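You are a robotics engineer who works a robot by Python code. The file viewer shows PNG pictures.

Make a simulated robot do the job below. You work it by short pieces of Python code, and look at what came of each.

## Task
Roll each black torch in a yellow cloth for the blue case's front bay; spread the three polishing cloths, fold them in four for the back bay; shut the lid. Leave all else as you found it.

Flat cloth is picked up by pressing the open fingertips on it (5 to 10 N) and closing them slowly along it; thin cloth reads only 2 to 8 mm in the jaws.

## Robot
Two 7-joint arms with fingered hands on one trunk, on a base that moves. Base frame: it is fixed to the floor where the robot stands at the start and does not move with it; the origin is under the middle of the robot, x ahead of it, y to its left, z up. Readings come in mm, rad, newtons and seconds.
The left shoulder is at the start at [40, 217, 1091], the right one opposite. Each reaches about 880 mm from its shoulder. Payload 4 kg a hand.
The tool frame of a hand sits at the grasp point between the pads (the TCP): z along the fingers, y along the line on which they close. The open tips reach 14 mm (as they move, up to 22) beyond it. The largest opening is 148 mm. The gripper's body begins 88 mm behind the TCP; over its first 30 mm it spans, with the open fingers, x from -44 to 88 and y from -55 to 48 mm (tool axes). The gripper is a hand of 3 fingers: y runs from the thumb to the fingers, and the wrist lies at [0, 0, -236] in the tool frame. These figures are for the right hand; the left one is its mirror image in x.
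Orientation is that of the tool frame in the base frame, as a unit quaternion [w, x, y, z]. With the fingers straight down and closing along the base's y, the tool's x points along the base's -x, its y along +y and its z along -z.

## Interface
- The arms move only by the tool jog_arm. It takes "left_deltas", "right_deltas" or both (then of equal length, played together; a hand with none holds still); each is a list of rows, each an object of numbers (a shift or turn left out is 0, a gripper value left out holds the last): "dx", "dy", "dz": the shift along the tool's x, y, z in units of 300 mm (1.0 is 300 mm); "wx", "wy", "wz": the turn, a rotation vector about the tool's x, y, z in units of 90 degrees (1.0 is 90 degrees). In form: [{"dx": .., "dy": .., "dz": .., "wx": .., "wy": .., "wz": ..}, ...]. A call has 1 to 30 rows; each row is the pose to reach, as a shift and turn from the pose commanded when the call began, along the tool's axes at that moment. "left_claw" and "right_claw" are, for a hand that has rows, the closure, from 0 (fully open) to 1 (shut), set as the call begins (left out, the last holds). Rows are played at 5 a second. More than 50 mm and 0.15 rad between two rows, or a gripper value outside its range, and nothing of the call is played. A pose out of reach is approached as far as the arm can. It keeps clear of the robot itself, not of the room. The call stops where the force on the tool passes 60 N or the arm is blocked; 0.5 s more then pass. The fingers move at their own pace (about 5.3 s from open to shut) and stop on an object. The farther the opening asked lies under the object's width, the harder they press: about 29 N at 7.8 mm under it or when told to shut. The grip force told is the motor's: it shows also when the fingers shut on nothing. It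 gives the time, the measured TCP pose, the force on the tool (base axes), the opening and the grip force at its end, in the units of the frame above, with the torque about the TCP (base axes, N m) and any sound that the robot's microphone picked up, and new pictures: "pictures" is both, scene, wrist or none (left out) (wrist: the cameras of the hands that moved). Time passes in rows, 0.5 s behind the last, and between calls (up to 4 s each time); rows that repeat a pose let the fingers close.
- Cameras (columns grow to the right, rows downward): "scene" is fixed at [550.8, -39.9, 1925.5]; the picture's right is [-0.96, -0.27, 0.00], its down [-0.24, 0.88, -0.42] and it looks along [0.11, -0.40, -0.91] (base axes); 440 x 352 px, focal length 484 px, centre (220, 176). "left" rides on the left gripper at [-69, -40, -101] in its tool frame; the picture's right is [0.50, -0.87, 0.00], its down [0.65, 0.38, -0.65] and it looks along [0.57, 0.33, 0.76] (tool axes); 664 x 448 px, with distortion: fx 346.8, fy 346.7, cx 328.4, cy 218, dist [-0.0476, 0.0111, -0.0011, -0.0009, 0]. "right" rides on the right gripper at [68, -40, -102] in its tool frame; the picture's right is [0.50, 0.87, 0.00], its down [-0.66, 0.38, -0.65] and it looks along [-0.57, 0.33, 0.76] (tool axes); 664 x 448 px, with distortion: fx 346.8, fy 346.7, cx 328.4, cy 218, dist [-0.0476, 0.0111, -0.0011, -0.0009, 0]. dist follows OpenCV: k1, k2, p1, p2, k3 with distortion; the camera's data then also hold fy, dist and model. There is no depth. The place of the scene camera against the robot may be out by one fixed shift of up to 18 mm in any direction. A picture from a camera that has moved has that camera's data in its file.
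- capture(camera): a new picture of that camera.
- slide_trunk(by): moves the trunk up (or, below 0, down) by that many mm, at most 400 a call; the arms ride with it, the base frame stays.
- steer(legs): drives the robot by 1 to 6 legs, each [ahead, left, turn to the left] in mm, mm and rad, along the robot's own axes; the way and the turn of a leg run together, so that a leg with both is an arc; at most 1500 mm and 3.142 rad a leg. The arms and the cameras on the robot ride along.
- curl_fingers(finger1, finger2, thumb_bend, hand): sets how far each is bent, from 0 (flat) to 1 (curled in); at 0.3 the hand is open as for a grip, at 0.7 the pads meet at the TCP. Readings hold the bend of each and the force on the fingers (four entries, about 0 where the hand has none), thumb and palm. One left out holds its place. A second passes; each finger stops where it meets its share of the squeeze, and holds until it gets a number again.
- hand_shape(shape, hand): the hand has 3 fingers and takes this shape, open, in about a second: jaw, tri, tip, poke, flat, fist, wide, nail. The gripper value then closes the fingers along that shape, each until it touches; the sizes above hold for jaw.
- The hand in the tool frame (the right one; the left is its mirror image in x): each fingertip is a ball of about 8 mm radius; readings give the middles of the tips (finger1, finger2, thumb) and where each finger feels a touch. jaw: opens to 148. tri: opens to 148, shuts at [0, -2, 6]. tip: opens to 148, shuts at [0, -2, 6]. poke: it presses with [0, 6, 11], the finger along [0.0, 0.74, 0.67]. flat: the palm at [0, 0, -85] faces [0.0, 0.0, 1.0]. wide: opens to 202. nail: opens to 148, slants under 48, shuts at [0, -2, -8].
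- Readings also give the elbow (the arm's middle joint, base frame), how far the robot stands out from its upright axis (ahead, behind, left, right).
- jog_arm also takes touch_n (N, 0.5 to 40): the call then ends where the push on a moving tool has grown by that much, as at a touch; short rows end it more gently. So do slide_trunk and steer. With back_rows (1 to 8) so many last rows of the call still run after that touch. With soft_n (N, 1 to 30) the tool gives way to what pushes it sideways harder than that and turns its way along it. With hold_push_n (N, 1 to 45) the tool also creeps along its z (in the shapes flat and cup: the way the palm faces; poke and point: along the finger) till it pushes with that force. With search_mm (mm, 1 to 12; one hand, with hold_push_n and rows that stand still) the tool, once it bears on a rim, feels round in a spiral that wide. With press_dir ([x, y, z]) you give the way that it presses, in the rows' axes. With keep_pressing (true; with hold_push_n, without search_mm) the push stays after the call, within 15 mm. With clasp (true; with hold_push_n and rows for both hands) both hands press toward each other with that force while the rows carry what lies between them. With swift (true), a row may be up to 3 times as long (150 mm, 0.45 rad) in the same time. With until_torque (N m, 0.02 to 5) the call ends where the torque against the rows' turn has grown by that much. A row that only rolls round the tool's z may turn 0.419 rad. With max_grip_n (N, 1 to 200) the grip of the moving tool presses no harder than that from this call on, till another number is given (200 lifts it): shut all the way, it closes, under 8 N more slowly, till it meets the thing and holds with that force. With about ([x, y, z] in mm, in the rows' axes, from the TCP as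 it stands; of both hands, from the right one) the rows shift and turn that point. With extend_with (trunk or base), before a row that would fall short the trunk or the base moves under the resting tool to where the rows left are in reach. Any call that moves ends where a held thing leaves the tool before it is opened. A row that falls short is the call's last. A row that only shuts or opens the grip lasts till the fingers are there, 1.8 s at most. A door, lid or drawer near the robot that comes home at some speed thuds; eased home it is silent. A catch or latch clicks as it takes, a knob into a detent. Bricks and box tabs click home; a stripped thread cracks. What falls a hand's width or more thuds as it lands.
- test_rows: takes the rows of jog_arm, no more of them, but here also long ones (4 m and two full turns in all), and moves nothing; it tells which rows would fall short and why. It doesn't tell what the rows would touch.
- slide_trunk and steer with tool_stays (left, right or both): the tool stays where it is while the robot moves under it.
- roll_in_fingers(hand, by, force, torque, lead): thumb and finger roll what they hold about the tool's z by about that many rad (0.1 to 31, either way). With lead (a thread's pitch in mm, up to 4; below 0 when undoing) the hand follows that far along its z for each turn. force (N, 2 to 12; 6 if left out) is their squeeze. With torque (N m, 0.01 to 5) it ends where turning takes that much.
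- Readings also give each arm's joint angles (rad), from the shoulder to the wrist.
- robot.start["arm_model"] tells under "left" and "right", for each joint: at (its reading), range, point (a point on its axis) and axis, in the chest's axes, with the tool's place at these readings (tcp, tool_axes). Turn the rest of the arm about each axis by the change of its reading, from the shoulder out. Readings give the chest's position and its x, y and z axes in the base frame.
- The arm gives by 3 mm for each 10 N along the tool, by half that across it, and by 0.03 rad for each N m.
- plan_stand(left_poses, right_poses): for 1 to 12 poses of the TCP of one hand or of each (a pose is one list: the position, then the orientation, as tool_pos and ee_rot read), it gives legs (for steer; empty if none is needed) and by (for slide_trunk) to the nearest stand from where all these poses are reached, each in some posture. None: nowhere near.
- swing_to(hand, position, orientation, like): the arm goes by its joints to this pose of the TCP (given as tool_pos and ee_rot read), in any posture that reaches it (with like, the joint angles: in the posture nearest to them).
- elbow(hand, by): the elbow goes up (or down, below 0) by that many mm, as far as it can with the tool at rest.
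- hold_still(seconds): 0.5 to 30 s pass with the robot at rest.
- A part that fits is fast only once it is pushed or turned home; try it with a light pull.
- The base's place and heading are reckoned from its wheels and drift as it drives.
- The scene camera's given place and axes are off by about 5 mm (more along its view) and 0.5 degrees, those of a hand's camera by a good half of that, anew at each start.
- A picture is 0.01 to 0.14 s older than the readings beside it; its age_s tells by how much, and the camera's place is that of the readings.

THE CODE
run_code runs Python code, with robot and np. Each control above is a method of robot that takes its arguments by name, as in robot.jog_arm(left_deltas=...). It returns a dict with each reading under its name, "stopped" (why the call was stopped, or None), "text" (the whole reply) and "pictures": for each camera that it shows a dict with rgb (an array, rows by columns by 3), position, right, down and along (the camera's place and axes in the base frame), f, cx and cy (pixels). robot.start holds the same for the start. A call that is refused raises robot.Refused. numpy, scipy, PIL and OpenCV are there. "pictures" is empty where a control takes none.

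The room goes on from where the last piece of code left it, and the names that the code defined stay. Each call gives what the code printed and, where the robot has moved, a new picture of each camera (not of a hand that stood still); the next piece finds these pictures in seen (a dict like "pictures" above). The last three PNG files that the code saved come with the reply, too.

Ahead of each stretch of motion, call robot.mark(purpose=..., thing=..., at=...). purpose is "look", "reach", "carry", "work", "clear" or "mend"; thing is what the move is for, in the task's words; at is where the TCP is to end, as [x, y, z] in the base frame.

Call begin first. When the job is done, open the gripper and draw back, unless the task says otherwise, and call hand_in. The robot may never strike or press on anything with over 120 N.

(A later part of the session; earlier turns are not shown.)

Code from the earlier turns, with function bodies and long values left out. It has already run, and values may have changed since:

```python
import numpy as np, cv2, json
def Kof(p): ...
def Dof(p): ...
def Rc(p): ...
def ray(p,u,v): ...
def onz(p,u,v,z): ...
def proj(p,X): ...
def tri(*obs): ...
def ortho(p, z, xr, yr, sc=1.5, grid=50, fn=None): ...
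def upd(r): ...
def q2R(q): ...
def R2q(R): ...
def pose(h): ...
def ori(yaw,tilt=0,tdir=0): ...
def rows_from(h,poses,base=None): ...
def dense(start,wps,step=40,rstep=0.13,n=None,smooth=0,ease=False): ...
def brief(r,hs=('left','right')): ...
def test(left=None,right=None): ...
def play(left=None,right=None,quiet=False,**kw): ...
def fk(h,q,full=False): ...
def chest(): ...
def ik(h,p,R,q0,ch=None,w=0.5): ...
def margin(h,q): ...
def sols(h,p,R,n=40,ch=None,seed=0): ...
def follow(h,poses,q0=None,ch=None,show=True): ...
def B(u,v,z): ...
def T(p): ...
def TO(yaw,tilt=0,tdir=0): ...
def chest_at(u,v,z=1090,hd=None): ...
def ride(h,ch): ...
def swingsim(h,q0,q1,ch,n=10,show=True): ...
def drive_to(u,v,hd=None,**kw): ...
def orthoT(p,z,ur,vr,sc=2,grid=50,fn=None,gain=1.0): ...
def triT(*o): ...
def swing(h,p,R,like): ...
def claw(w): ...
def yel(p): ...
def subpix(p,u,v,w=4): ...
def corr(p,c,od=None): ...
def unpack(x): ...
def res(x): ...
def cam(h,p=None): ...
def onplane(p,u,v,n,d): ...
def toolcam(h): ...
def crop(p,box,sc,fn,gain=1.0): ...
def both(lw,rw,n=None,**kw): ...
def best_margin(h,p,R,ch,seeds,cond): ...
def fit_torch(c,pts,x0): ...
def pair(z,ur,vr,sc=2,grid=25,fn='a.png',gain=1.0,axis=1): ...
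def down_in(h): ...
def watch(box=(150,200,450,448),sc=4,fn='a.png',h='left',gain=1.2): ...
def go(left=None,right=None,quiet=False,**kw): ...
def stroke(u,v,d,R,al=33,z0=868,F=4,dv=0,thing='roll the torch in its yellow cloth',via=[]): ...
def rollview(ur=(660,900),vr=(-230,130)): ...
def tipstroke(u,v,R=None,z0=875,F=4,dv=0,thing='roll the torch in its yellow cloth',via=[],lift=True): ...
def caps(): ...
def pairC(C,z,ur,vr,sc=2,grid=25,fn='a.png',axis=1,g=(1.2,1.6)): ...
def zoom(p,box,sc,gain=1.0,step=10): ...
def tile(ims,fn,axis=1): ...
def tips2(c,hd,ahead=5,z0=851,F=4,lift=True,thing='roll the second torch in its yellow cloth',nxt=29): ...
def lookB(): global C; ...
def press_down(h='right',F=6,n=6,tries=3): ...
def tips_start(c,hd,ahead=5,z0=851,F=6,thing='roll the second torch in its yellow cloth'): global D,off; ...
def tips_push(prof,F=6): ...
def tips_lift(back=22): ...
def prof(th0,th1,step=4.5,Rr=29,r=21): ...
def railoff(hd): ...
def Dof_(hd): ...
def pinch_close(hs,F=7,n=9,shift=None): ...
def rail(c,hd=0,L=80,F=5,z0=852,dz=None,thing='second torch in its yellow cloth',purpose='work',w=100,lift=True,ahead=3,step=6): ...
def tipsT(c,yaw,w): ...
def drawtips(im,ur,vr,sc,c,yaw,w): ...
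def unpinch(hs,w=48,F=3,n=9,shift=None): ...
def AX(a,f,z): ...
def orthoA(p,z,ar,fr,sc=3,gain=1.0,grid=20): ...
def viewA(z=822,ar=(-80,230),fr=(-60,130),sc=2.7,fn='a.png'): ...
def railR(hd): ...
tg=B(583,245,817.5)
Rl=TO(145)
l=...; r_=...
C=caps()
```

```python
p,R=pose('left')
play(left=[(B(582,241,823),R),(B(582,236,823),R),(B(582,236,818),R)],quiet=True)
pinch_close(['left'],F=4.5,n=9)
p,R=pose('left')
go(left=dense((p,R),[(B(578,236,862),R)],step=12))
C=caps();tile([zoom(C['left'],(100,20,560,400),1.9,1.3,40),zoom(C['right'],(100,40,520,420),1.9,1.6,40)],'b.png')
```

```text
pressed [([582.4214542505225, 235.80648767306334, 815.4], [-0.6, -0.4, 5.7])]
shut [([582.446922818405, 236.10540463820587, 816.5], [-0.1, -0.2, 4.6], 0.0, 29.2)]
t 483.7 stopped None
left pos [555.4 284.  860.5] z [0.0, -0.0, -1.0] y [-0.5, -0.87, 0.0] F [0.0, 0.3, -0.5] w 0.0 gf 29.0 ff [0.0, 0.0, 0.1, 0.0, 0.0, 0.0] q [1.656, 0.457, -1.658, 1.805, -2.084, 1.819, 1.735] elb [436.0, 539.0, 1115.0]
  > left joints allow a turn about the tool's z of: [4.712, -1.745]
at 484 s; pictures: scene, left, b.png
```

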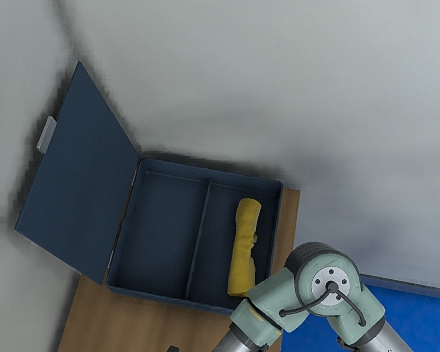

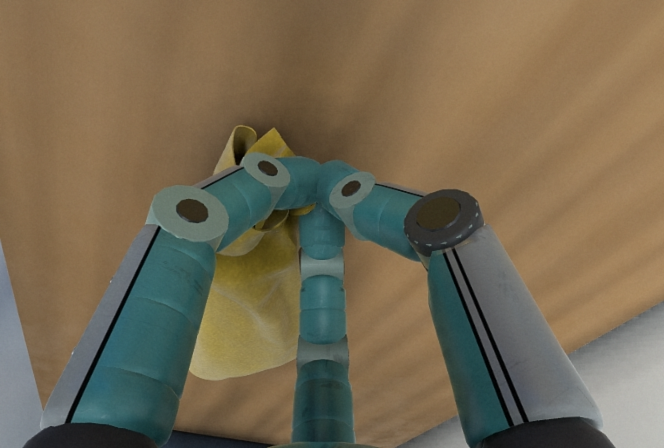

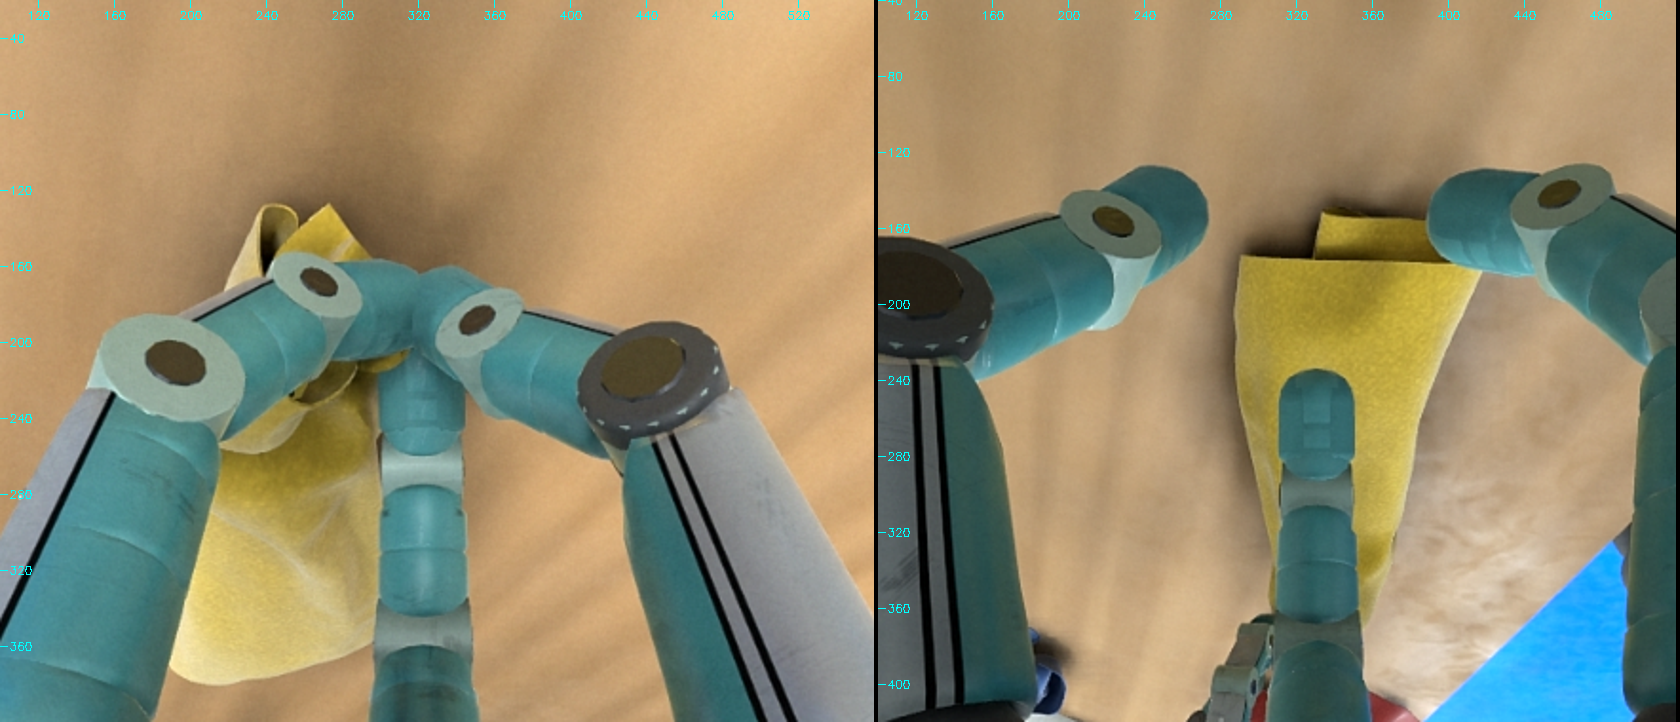

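```python
e=B(545,215,935)
robot.mark(purpose='mend',thing='second yellow cloth',at=e.tolist())
l,r_=both([(e,TO(125))],[(B(620,-60,945),TO(55,0,0))],step=9)
go(l,r_,right_claw=claw(70))
C=caps();tile([zoom(C['left'],(60,0,560,448),1.7,1.3,40),zoom(C['right'],(60,0,560,448),1.7,1.6,40)],'b.png')
```

```text
t 486.3 stopped None
left pos [524.4 260.1 934.6] z [-0.0, 0.0, -1.0] y [-0.77, -0.64, -0.0] F [0.5, 0.6, -0.5] w 0.0 gf 28.9 ff [0.0, 0.0, 0.1, 0.0, 0.0, 0.0] q [1.812, 0.419, -1.62, 1.878, -1.958, 1.89, 1.457] elb [434.0, 525.0, 1171.0]
right pos [622.6  -7.4 944.6] z [0.0, 0.0, -1.0] y [-0.87, 0.5, -0.0] F [0.0, -0.5, -0.3] w 68.9 gf 0.0 ff [0.0, 0.0, 0.1, 0.0, 0.0, 0.0] q [2.122, 0.595, -2.147, 1.663, 2.463, -1.555, -1.197] elb [439.0, -215.0, 1243.0]
  > left joints allow a turn about the tool's z of: [4.363, -2.094]
  > right joints allow a turn about the tool's z of: [4.538, -2.618]
at 486 s; pictures: scene, right, left, b.png
```

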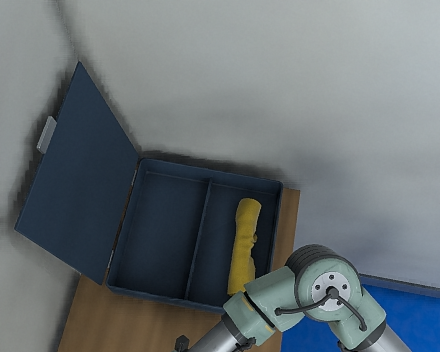

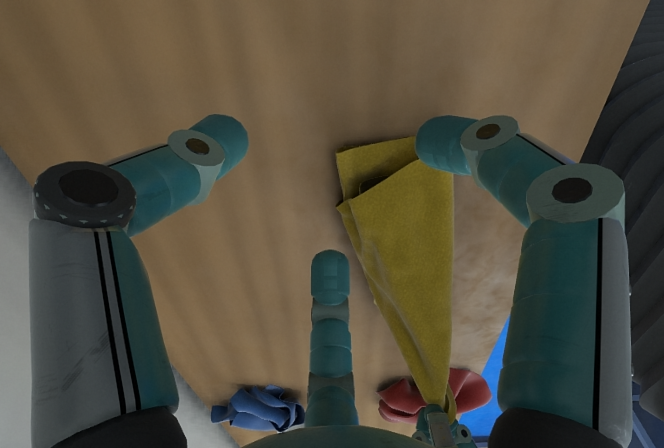

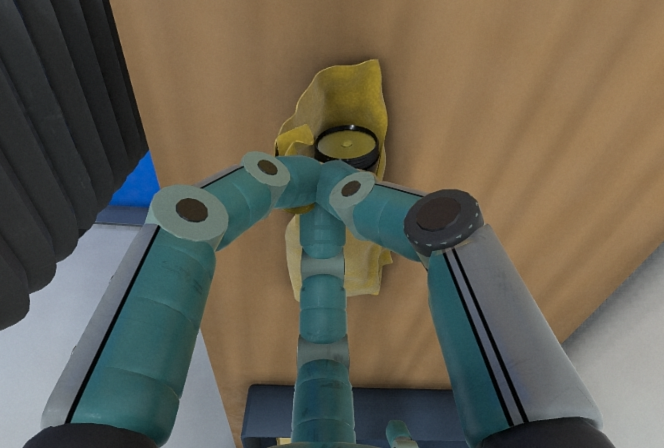

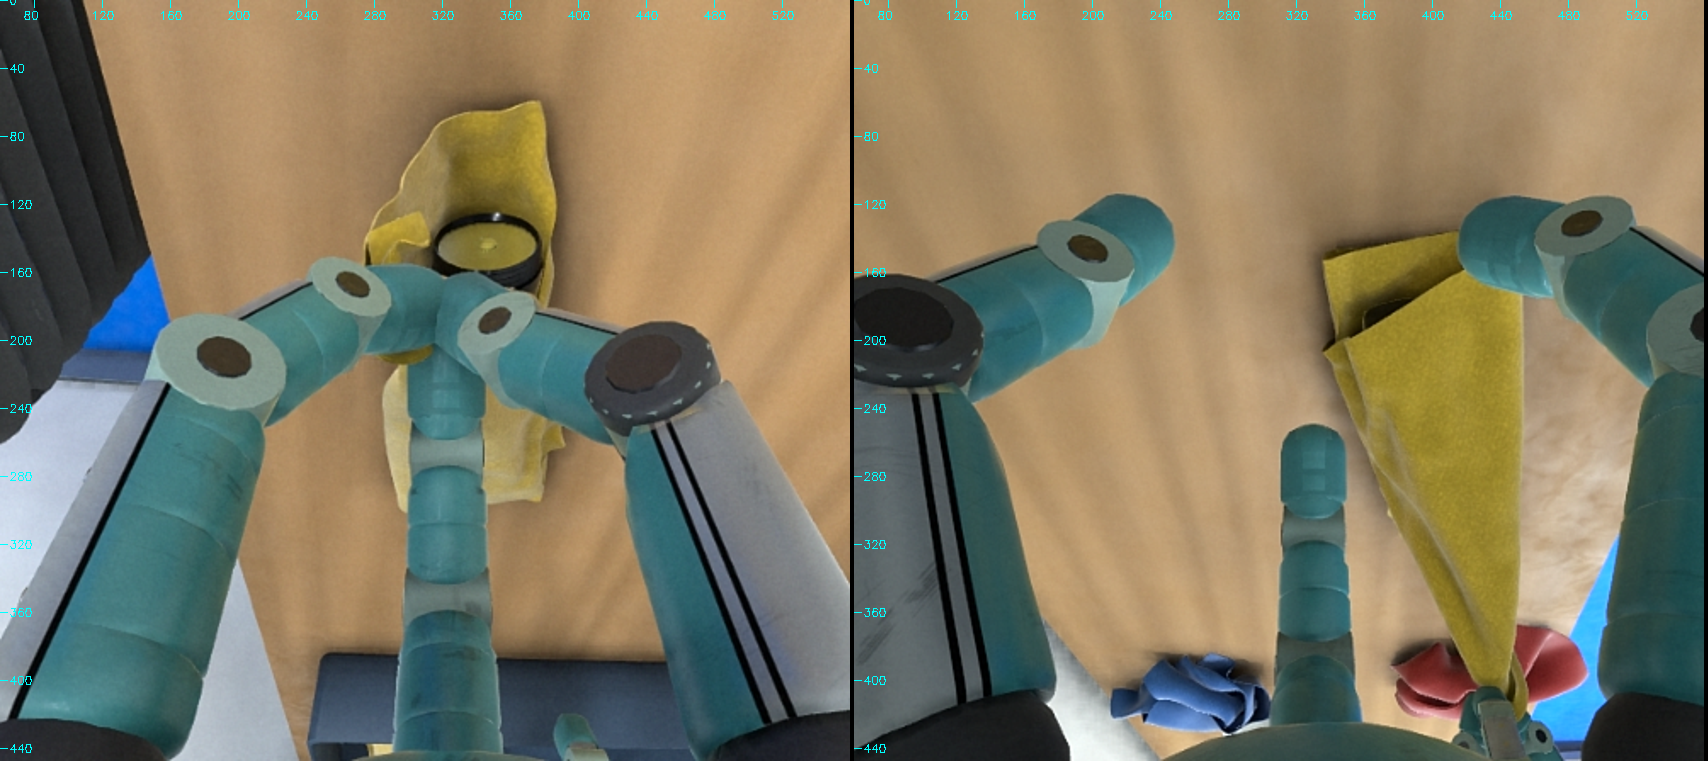

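```python
e=B(450,150,950)
robot.mark(purpose='mend',thing='second yellow cloth',at=e.tolist())
l,r_=both([(B(500,180,960),TO(118)),(e,TO(110))],[(B(625,-40,950),TO(85,0,0))],step=12,smooth=1)
go(l,r_)
C=caps();tile([zoom(C['left'],(60,0,664,448),1.5,1.3,40),zoom(C['right'],(60,0,620,448),1.6,1.6,40)],'b.png');pairC(C,815,(440,720),(-50,290),2.4,25,'a.png')
```

```text
t 489.0 stopped None
left pos [435.9 188.3 950.4] z [0.0, -0.0, -1.0] y [-0.91, -0.42, 0.0] F [-0.1, 0.0, -0.6] w 0.0 gf 29.4 ff [0.0, 0.1, 0.0, 0.1, 0.0, 0.0] q [1.827, 0.251, -1.51, 2.082, -1.904, 1.894, 1.581] elb [451.0, 467.0, 1184.0]
right pos [626.4  13.2 950.2] z [-0.01, -0.0, -1.0] y [-1.0, 0.01, 0.01] F [0.1, -0.5, 0.3] w 68.9 gf 0.0 ff [0.1, 0.0, 0.0, 0.1, 0.1, 0.0] q [2.035, 0.574, -1.995, 1.618, 2.47, -1.691, -1.607] elb [453.0, -205.0, 1224.0]
  > left joints allow a turn about the tool's z of: [4.538, -1.92]
  > right joints allow a turn about the tool's z of: [5.061, -2.094]
at 489 s; pictures: scene, right, left, b.png, a.png
```

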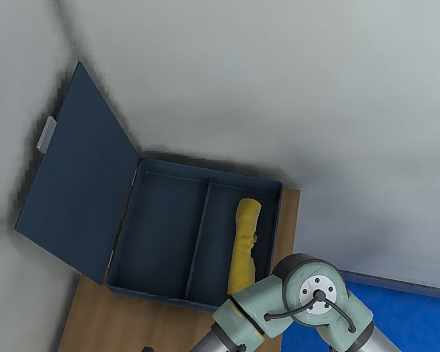

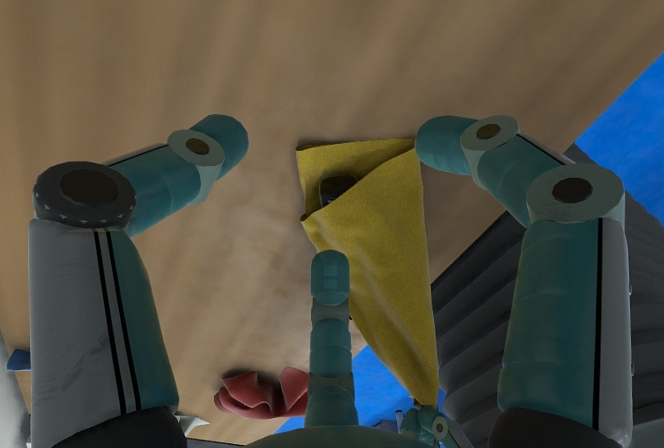

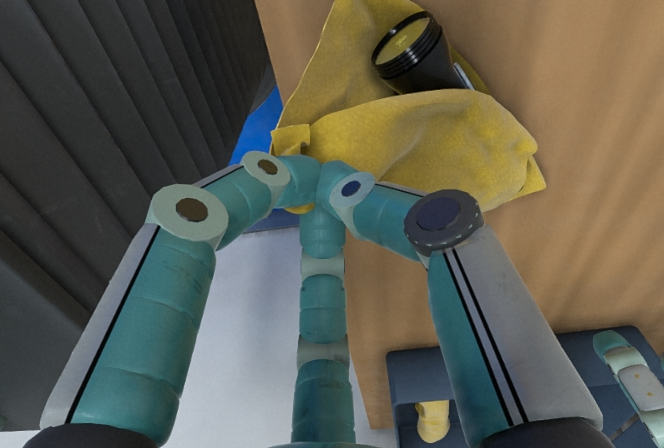

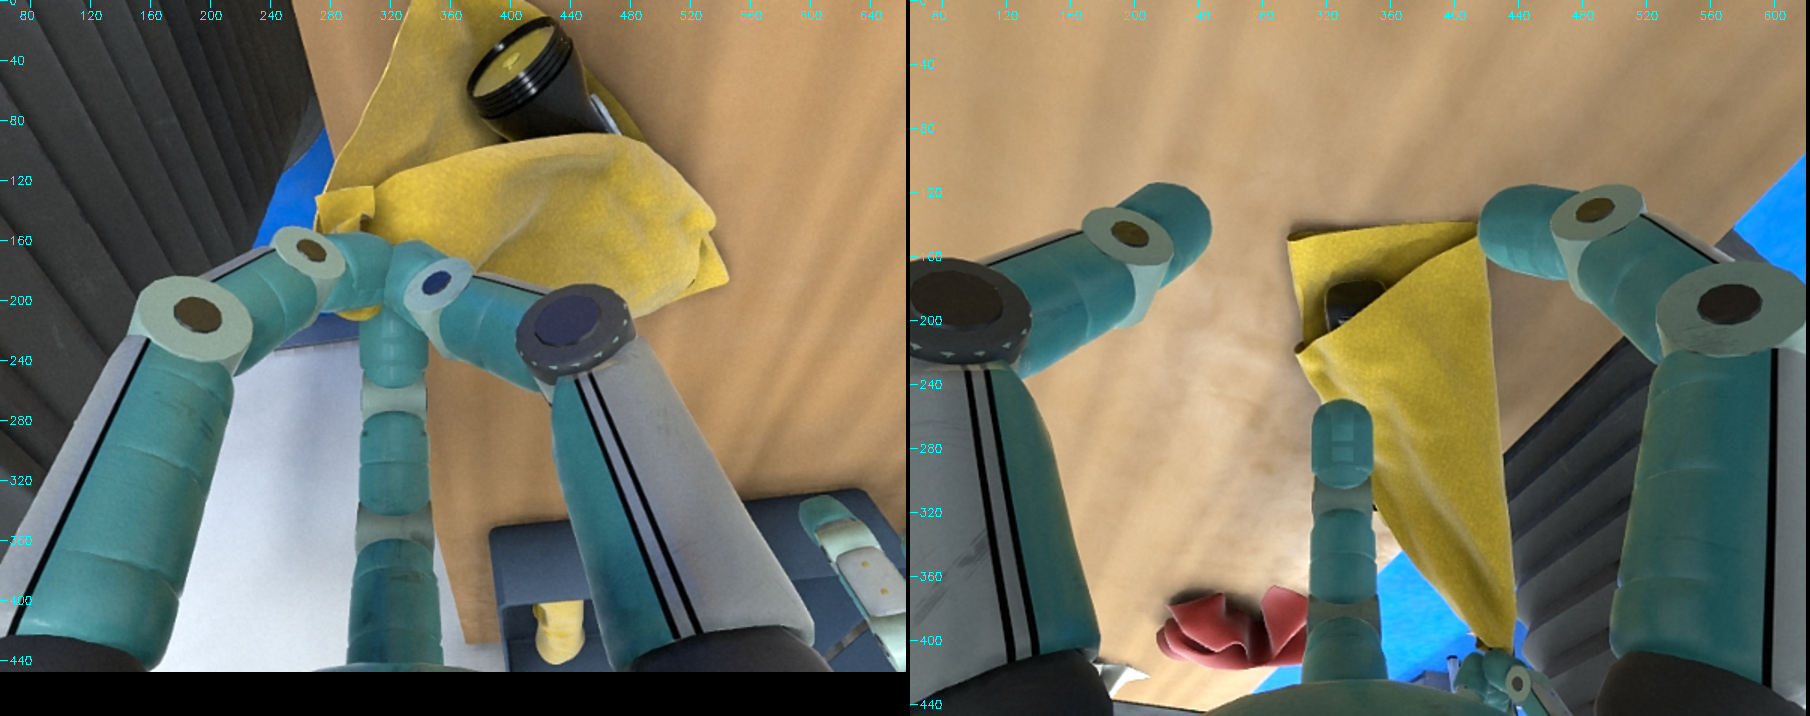

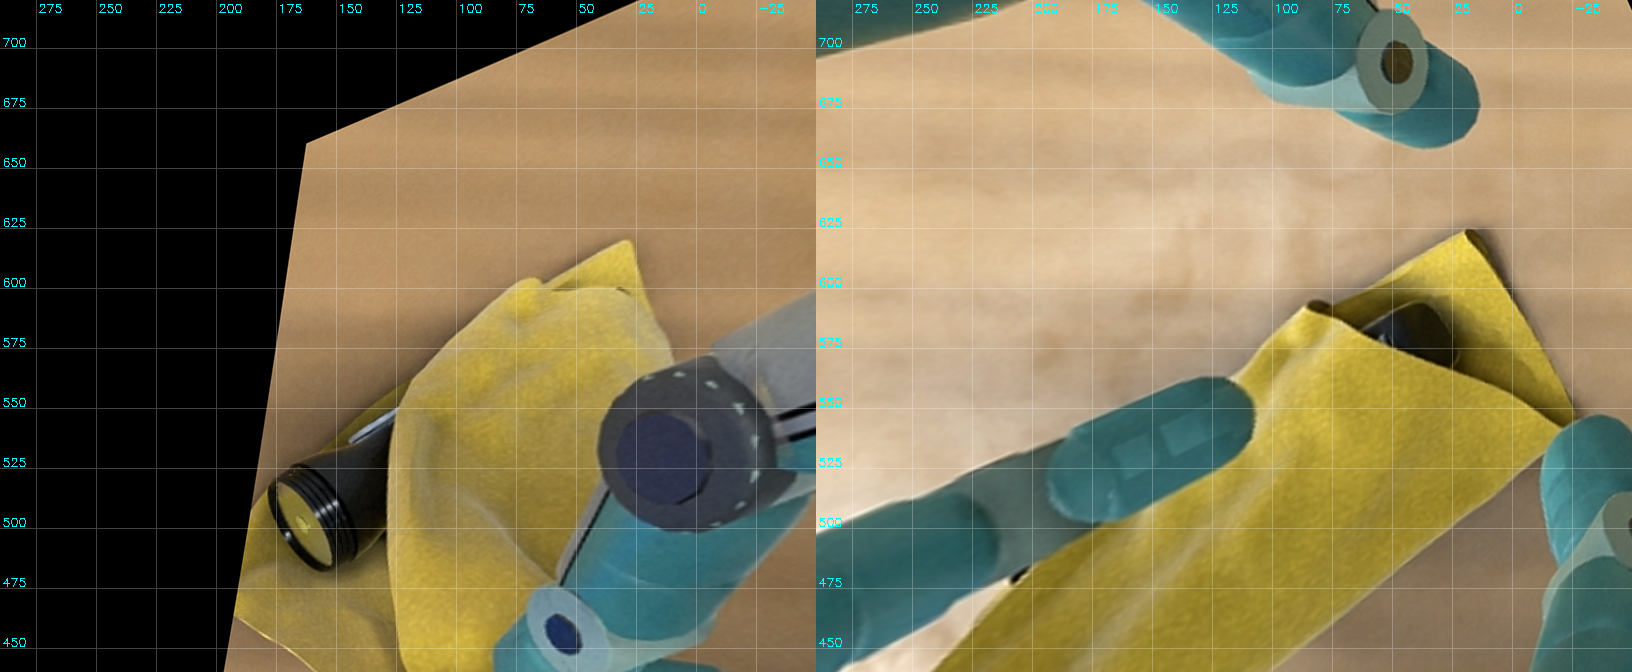

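```python
tile([zoom(C['left'],(470,100,560,215),7,1.3,10),zoom(C['right'],(285,135,385,265),6.2,1.6,10)],'a.png')
print(triT((C['right'],302,218),(C['left'],537,154)))
print(triT((C['right'],297,149),(C['left'],546,188)))
print(T(onz(C['left'],400,42,823)),T(onz(C['right'],338,185,818)))
```

```text
(array([597.4,  72.2, 827.9]), [0.8, 0.8])
(array([623.5,  22.2, 809.7]), [1.3, 1.3])
[500.  165.2 823. ] [580.5  34.  818. ]
at 489 s; pictures: a.png
```

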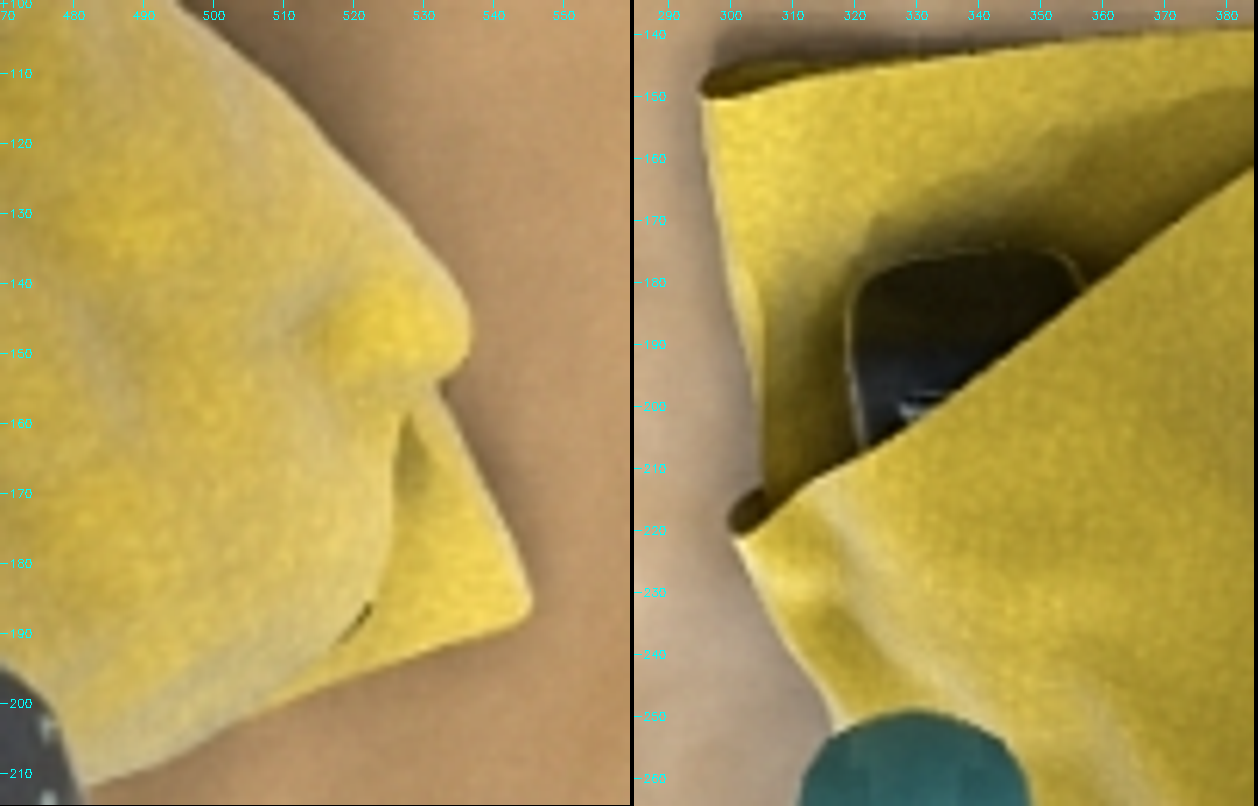

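```python
e=B(545,140,1035)
robot.mark(purpose='mend',thing='second yellow cloth',at=e.tolist())
l,r_=both([(B(500,150,1000),TO(112)),(e,TO(115))],[(B(650,-70,950),TO(85,0,0))],step=9,smooth=1)
go(l,r_)
C=caps();tile([zoom(C['left'],(60,0,664,448),1.5,1.3,40),zoom(C['right'],(60,0,620,448),1.6,1.6,40)],'b.png')
```

```text
t 493.2 stopped None
left pos [ 530.6  185.4 1035.2] z [0.0, 0.0, -1.0] y [-0.87, -0.5, -0.0] F [0.0, 0.2, -0.7] w 0.0 gf 29.2 ff [0.1, 0.0, 0.0, 0.0, 0.0, 0.0] q [2.002, 0.204, -1.569, 1.618, -1.819, 2.007, 1.196] elb [434.0, 449.0, 1243.0]
right pos [654.3 -14.8 950.3] z [-0.0, 0.0, -1.0] y [-1.0, -0.0, 0.0] F [-0.1, 0.0, -0.2] w 68.9 gf 0.0 ff [0.0, 0.0, 0.1, 0.0, 0.0, 0.0] q [2.012, 0.595, -1.997, 1.504, 2.473, -1.724, -1.724] elb [453.0, -212.0, 1215.0]
  > left joints allow a turn about the tool's z of: [4.189, -2.269]
  > right joints allow a turn about the tool's z of: [5.061, -2.094]
at 493 s; pictures: scene, right, left, b.png
```

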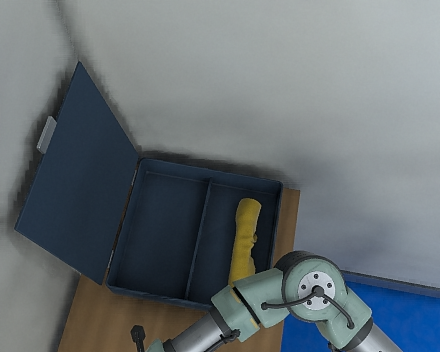

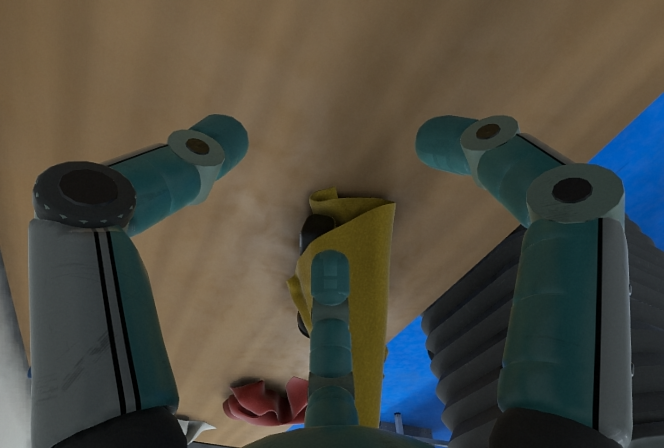

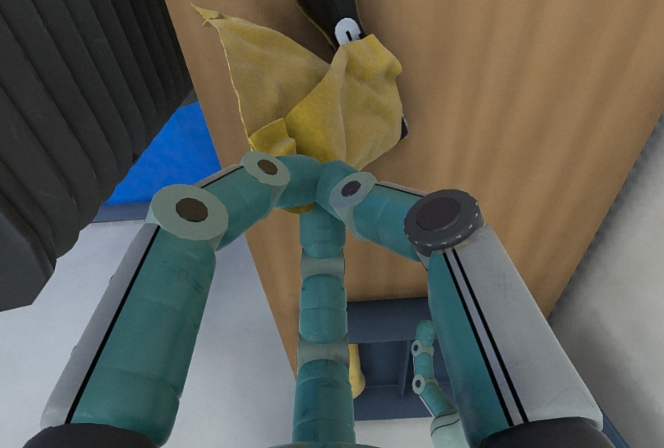

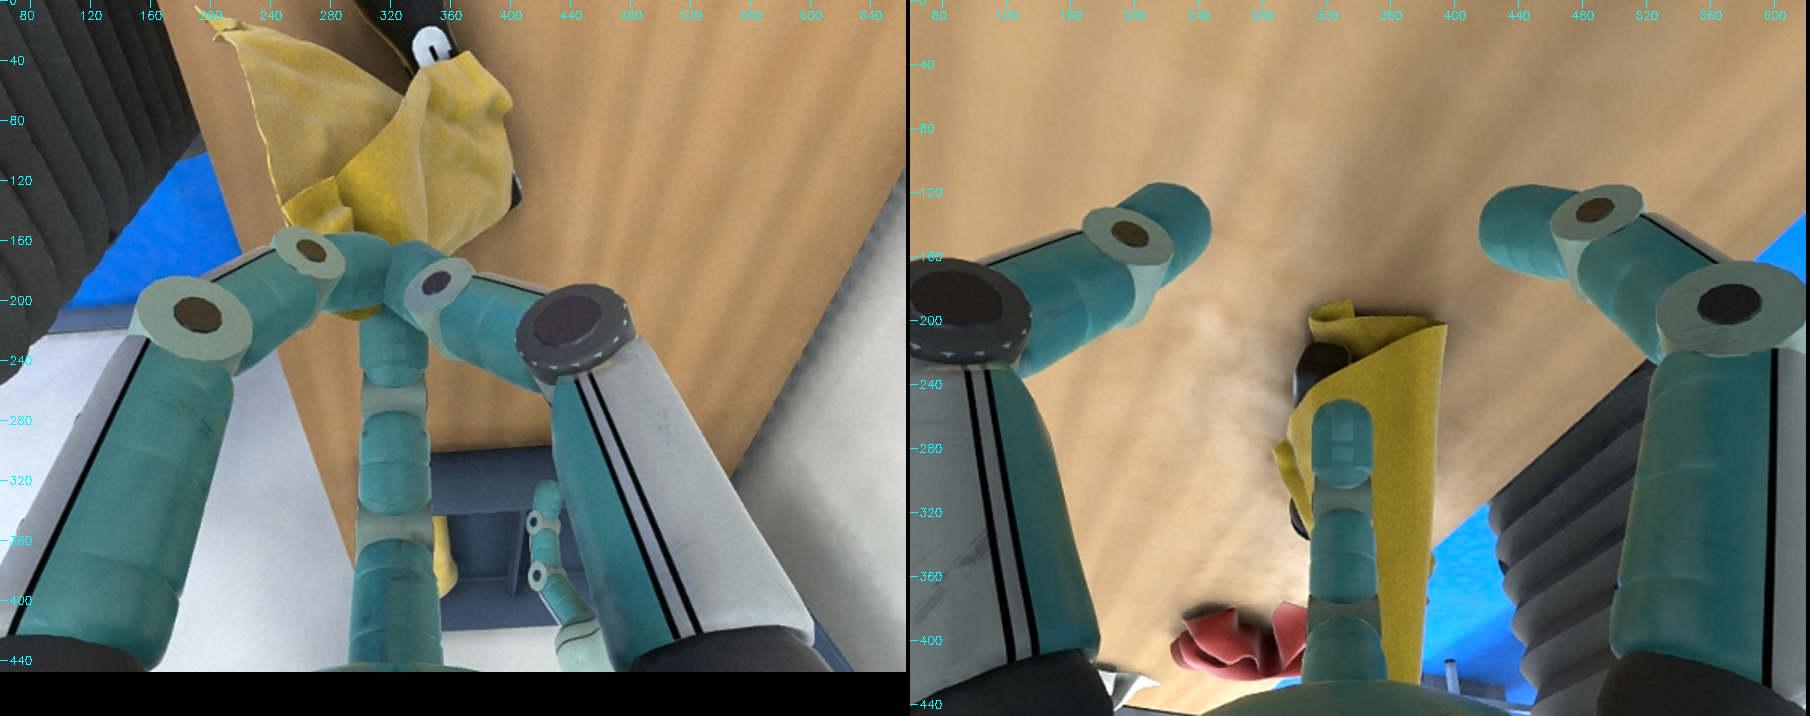

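```python
e=B(540,125,1135)
robot.mark(purpose='mend',thing='second yellow cloth',at=e.tolist())
l,r_=both([(e,TO(112))],[(B(650,-90,960),TO(90,25,90))],step=10,smooth=1)
go(l,r_)
C=caps();tile([zoom(C['left'],(60,0,664,448),1.5,1.3,40),zoom(C['right'],(60,0,620,448),1.6,1.6,40)],'b.png')
```

```text
t 496.9 stopped None
left pos [ 527.4  170.8 1134.9] z [-0.01, -0.0, -1.0] y [-0.89, -0.45, 0.01] F [-0.3, -0.1, -0.8] w 0.0 gf 28.7 ff [0.1, 0.0, 0.0, 0.1, 0.0, 0.1] q [2.203, 0.122, -1.588, 1.36, -1.723, 2.178, 0.909] elb [402.0, 416.0, 1307.0]
right pos [654.4 -34.6 960.1] z [-0.03, 0.42, -0.91] y [-1.0, -0.09, -0.01] F [0.3, 1.0, -0.6] w 68.9 gf 0.1 ff [0.1, 0.1, 0.0, 0.0, 0.1, 0.0] q [1.861, 0.84, -1.77, 1.457, 2.601, -1.627, -2.086] elb [423.0, -285.0, 1161.0]
  > left joints allow a turn about the tool's z of: [3.84, -2.443]
  > right joints allow a turn about the tool's z of: [5.411, -1.745]
at 497 s; pictures: scene, right, left, b.png
```

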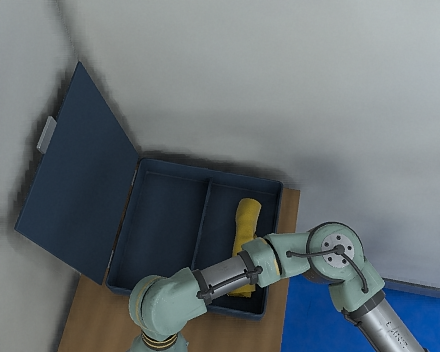

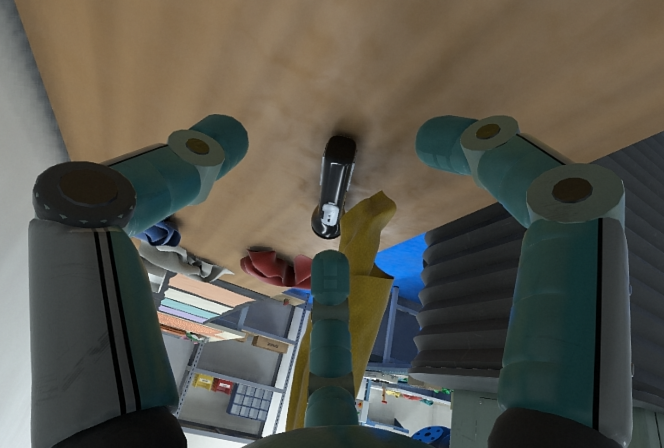

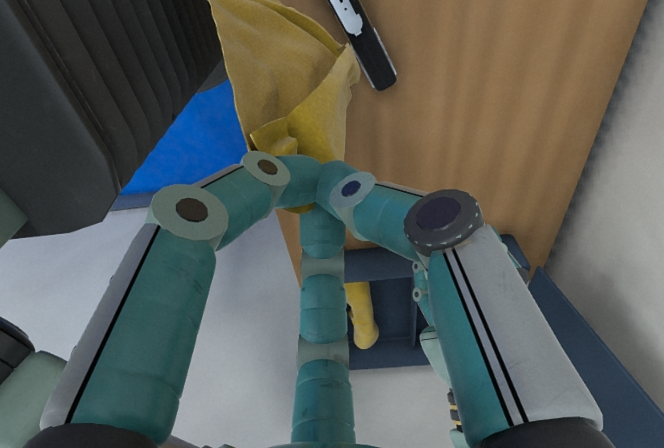

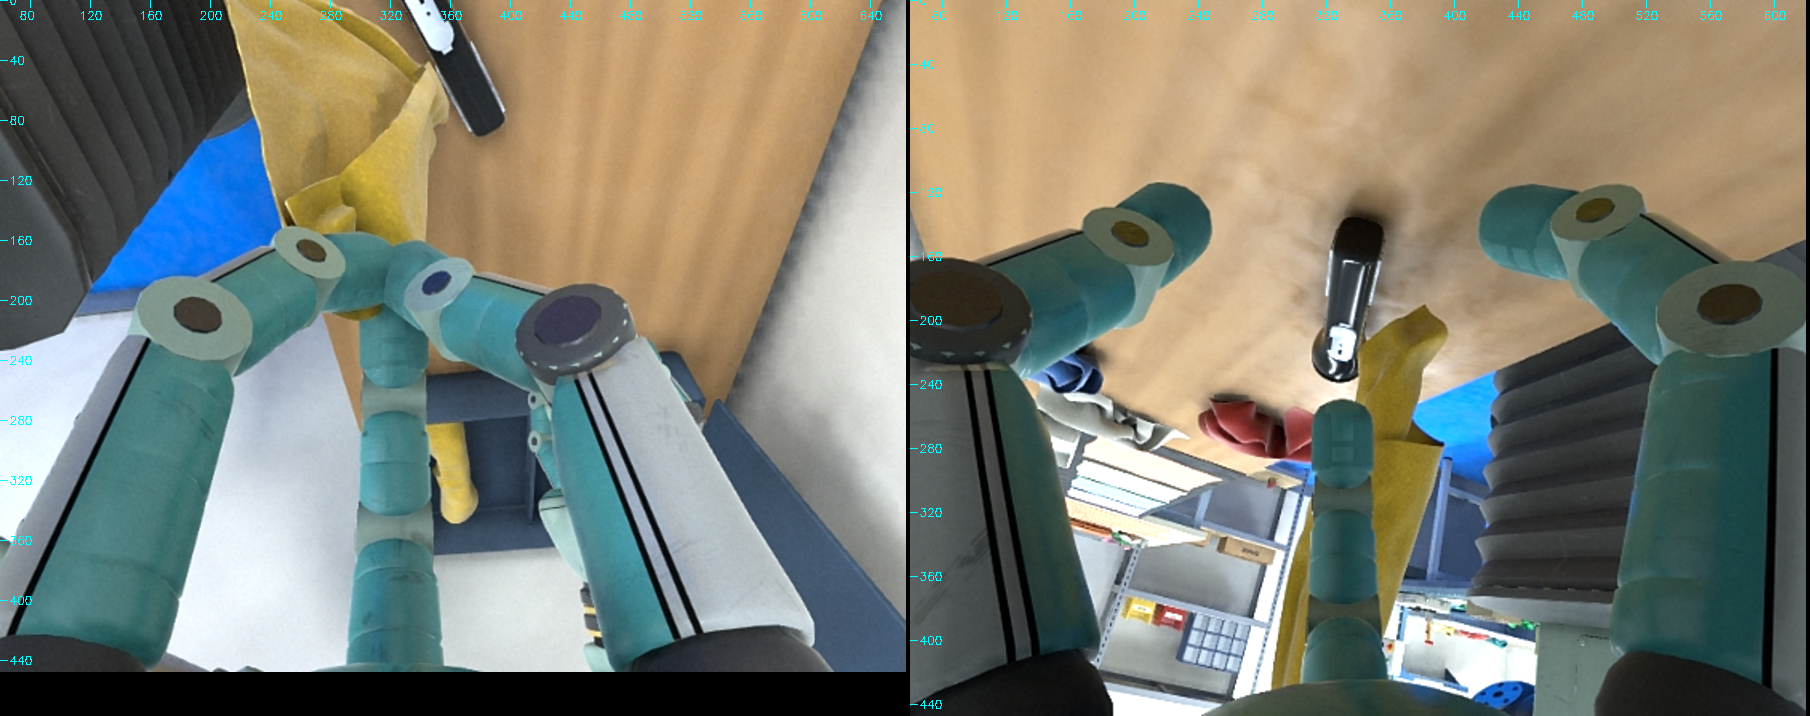

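```python
def on_sphere(p,px,c,r):
    o,d=ray(p,*px);b=d@(o-c);q=b*b-((o-c)@(o-c)-r*r);return T(o+d*(-b+np.sqrt(q))) if q>0 else None
P=pose('left')[0]
for r in (215,235): print('outer-right',on_sphere(C['left'],(348,44),P,r))
o,d=ray(C['right'],393,277)
for t in (250,300,350,400): print(T(o+d*t),np.linalg.norm(o+d*t-P))
print('tail',triT((C['right'],341,145),(C['left'],386,86)),'head',T(onz(C['right'],326,222,822)))
tile([zoom(C['left'],(200,0,420,170),4,1.3,20),zoom(C['right'],(270,170,420,448),2.6,1.8,20)],'a.png')
```

```text
outer-right [558.1 122.1 920.7]
outer-right [558.5 117.  900.8]
[555.   -2.7 940.8] 233.02900297869397
[528.1  36.  924. ] 229.42271828279505
[501.3  74.6 907.1] 236.57356382167748
[474.4 113.3 890.3] 253.57310293939287
tail (array([600.4,  42.6, 818. ]), [0.0, 0.0]) head [540.4 186.1 822. ]
at 497 s; pictures: a.png
```

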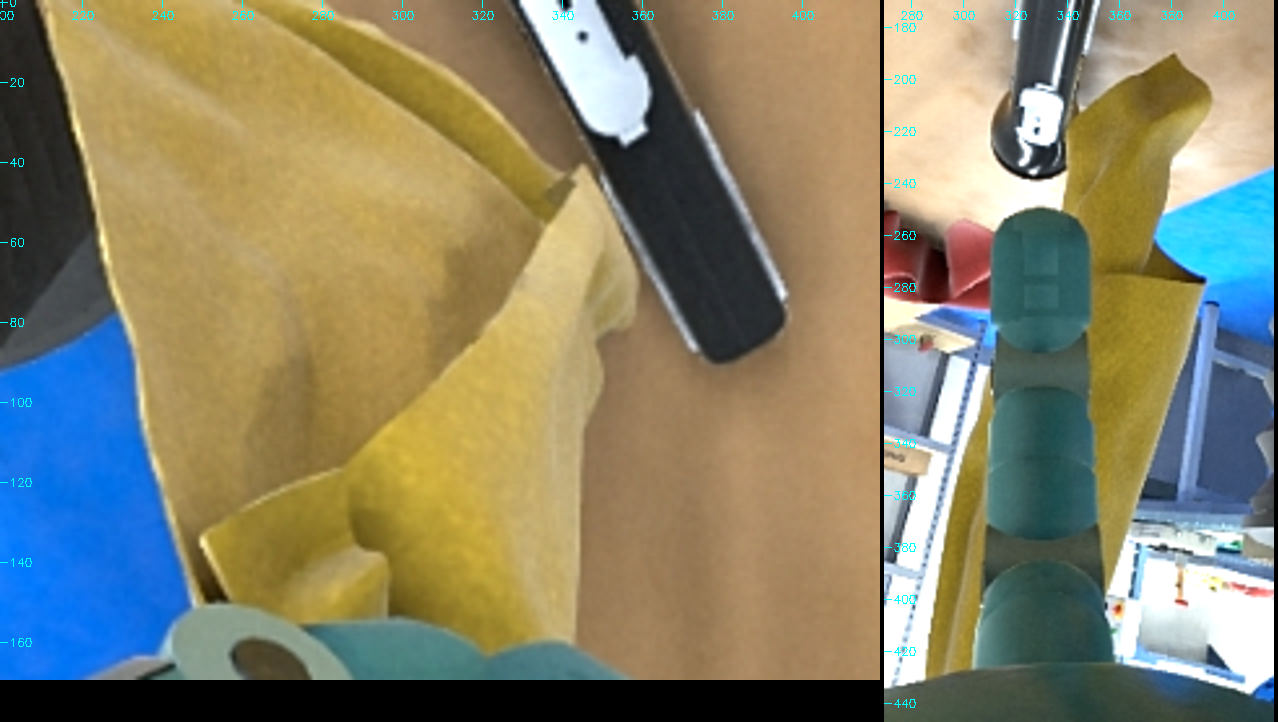

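```python
lw=[(B(600,160,1160),TO(140,10,0)),(B(655,190,1150),TO(170,22,-10))]
l=dense(pose('left'),lw,step=25);test(left=l);follow('left',l[::3]+[l[-1]])
for hd,tl in ((45,58),(55,55)):
    R=TO(90+hd,tl,hd);D=Dof_(hd)
    rows=dense(pose('right'),[(B(600,150,935)-D*110,R),(B(600,150,925),R)],step=30)
    test(right=rows);follow('right',rows[::3]+[rows[-1]])
```

```text
every row is in reach
left fingertips at the last pose, as now bent (base frame): [[632.0, 242.0, 1142.0], [644.0, 240.0, 1149.0], [639.0, 248.0, 1145.0]]
[541.0, 180.0, 1141.0] [2.21, 0.13, -1.6, 1.33, -1.75, 2.17, 0.98] 0.0 0.0 [403.0, 419.0, 1307.0]
[580.0, 208.0, 1158.0] [2.23, 0.16, -1.63, 1.28, -1.84, 2.14, 1.24] 0.0 0.0 [396.0, 430.0, 1313.0]
[614.0, 230.0, 1154.0] [2.18, 0.24, -1.58, 1.35, -1.94, 2.03, 1.63] 0.0 0.0 [401.0, 460.0, 1296.0]
[637.0, 245.0, 1150.0] [2.14, 0.29, -1.56, 1.4, -2.02, 1.97, 1.89] 0.0 0.0 [405.0, 477.0, 1284.0]
right hand would fall short: row 9, 10 (row 9: joint 4 at its end (1 is at the shoulder); short by 24.0 mm and 0.122 rad; another posture of the arm reaches the last pose; with extend_with the robot looks for a place from which the rows are in reach)
right fingertips at the last pose, as now bent (base frame): [[610.0, 173.0, 904.0], [554.0, 220.0, 904.0], [604.0, 222.0, 959.0]]
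[639.0, -18.0, 957.0] [1.84, 0.89, -1.74, 1.62, 2.45, -1.49, -2.11] 0.0 0.0 [413.0, -299.0, 1154.0]
[594.0, 31.0, 949.0] [1.8, 1.0, -1.68, 2.08, 1.95, -1.16, -2.05] 0.0 0.0 [389.0, -327.0, 1137.0]
[548.0, 80.0, 941.0] [1.68, 1.01, -1.66, 2.43, 1.32, -1.03, -1.81] 0.0 0.0 [389.0, -330.0, 1112.0]
[528.0, 133.0, 933.0] [1.35, 0.89, -1.45, 2.51, 0.96, -1.17, -1.79] 8.9 0.017 [416.0, -299.0, 1039.0]
[585.0, 200.0, 925.0] [1.35, 0.66, -1.46, 2.3, 0.94, -1.2, -1.78] 0.0 0.0 [462.0, -231.0, 1027.0]
[585.0, 200.0, 925.0] [1.35, 0.66, -1.46, 2.3, 0.94, -1.2, -1.78] 0.0 0.0 [462.0, -231.0, 1027.0]
every row is in reach
right fingertips at the last pose, as now bent (base frame): [[614.0, 176.0, 905.0], [550.0, 214.0, 905.0], [601.0, 227.0, 957.0]]
[642.0, -21.0, 958.0] [1.84, 0.88, -1.73, 1.59, 2.48, -1.52, -2.14] 0.0 0.0 [416.0, -297.0, 1153.0]
[605.0, 21.0, 950.0] [1.77, 0.99, -1.65, 1.96, 2.12, -1.22, -2.22] 0.0 0.0 [393.0, -324.0, 1133.0]
[568.0, 62.0, 943.0] [1.66, 1.04, -1.6, 2.24, 1.69, -0.99, -2.24] 0.0 0.0 [381.0, -336.0, 1109.0]
[531.0, 104.0, 935.0] [1.5, 1.04, -1.56, 2.44, 1.18, -0.86, -2.21] 0.0 0.0 [382.0, -336.0, 1075.0]
[571.0, 176.0, 928.0] [1.48, 0.79, -1.55, 2.27, 1.11, -0.92, -2.11] 0.0 0.0 [444.0, -269.0, 1064.0]
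[585.0, 200.0, 925.0] [1.47, 0.71, -1.55, 2.2, 1.1, -0.92, -2.11] 0.0 0.0 [460.0, -244.0, 1062.0]
at 500 s; pictures: scene
```

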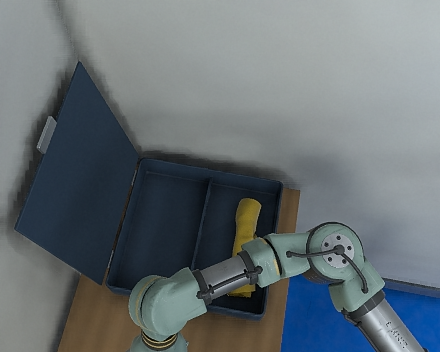

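```python
Rr=TO(145,52,55)
robot.mark(purpose='mend',thing='corner of the second yellow cloth',at=B(545,25,955).tolist())
l,r_=both([(B(600,160,1160),TO(145,8,0)),(B(660,190,1152),TO(180,18,-10))],[(B(590,-50,960),TO(120,40,70)),(B(545,25,955),Rr)],step=18,rstep=.1,smooth=1)
go(l,r_,right_claw=claw(54))
C=caps();tile([zoom(C['left'],(60,0,664,448),1.5,1.3,40),zoom(C['right'],(60,0,620,448),1.6,1.6,40)],'b.png')
```

```text
t 502.8 stopped None
left pos [ 642.2  245.1 1152.4] z [0.31, -0.03, -0.95] y [0.08, -1.0, 0.06] F [0.7, -0.4, 0.2] w 0.0 gf 29.2 ff [0.0, 0.0, 0.0, 0.1, 0.0, 0.1] q [2.15, 0.258, -1.569, 1.297, -1.991, 2.025, 1.963] elb [404.0, 466.0, 1287.0]
right pos [540.4  71.9 955.2] z [0.4, 0.68, -0.61] y [-0.31, -0.53, -0.79] F [0.0, 0.6, -0.9] w 54.1 gf 0.2 ff [0.0, 0.1, 0.0, 0.0, 0.1, 0.0] q [1.566, 1.119, -1.508, 2.409, 1.461, -0.892, -2.414] elb [358.0, -354.0, 1090.0]
  > left joints allow a turn about the tool's z of: [4.887, -1.396]
  > right joints allow a turn about the tool's z of: [5.411, -0.524]
at 503 s; pictures: scene, right, left, b.png
```

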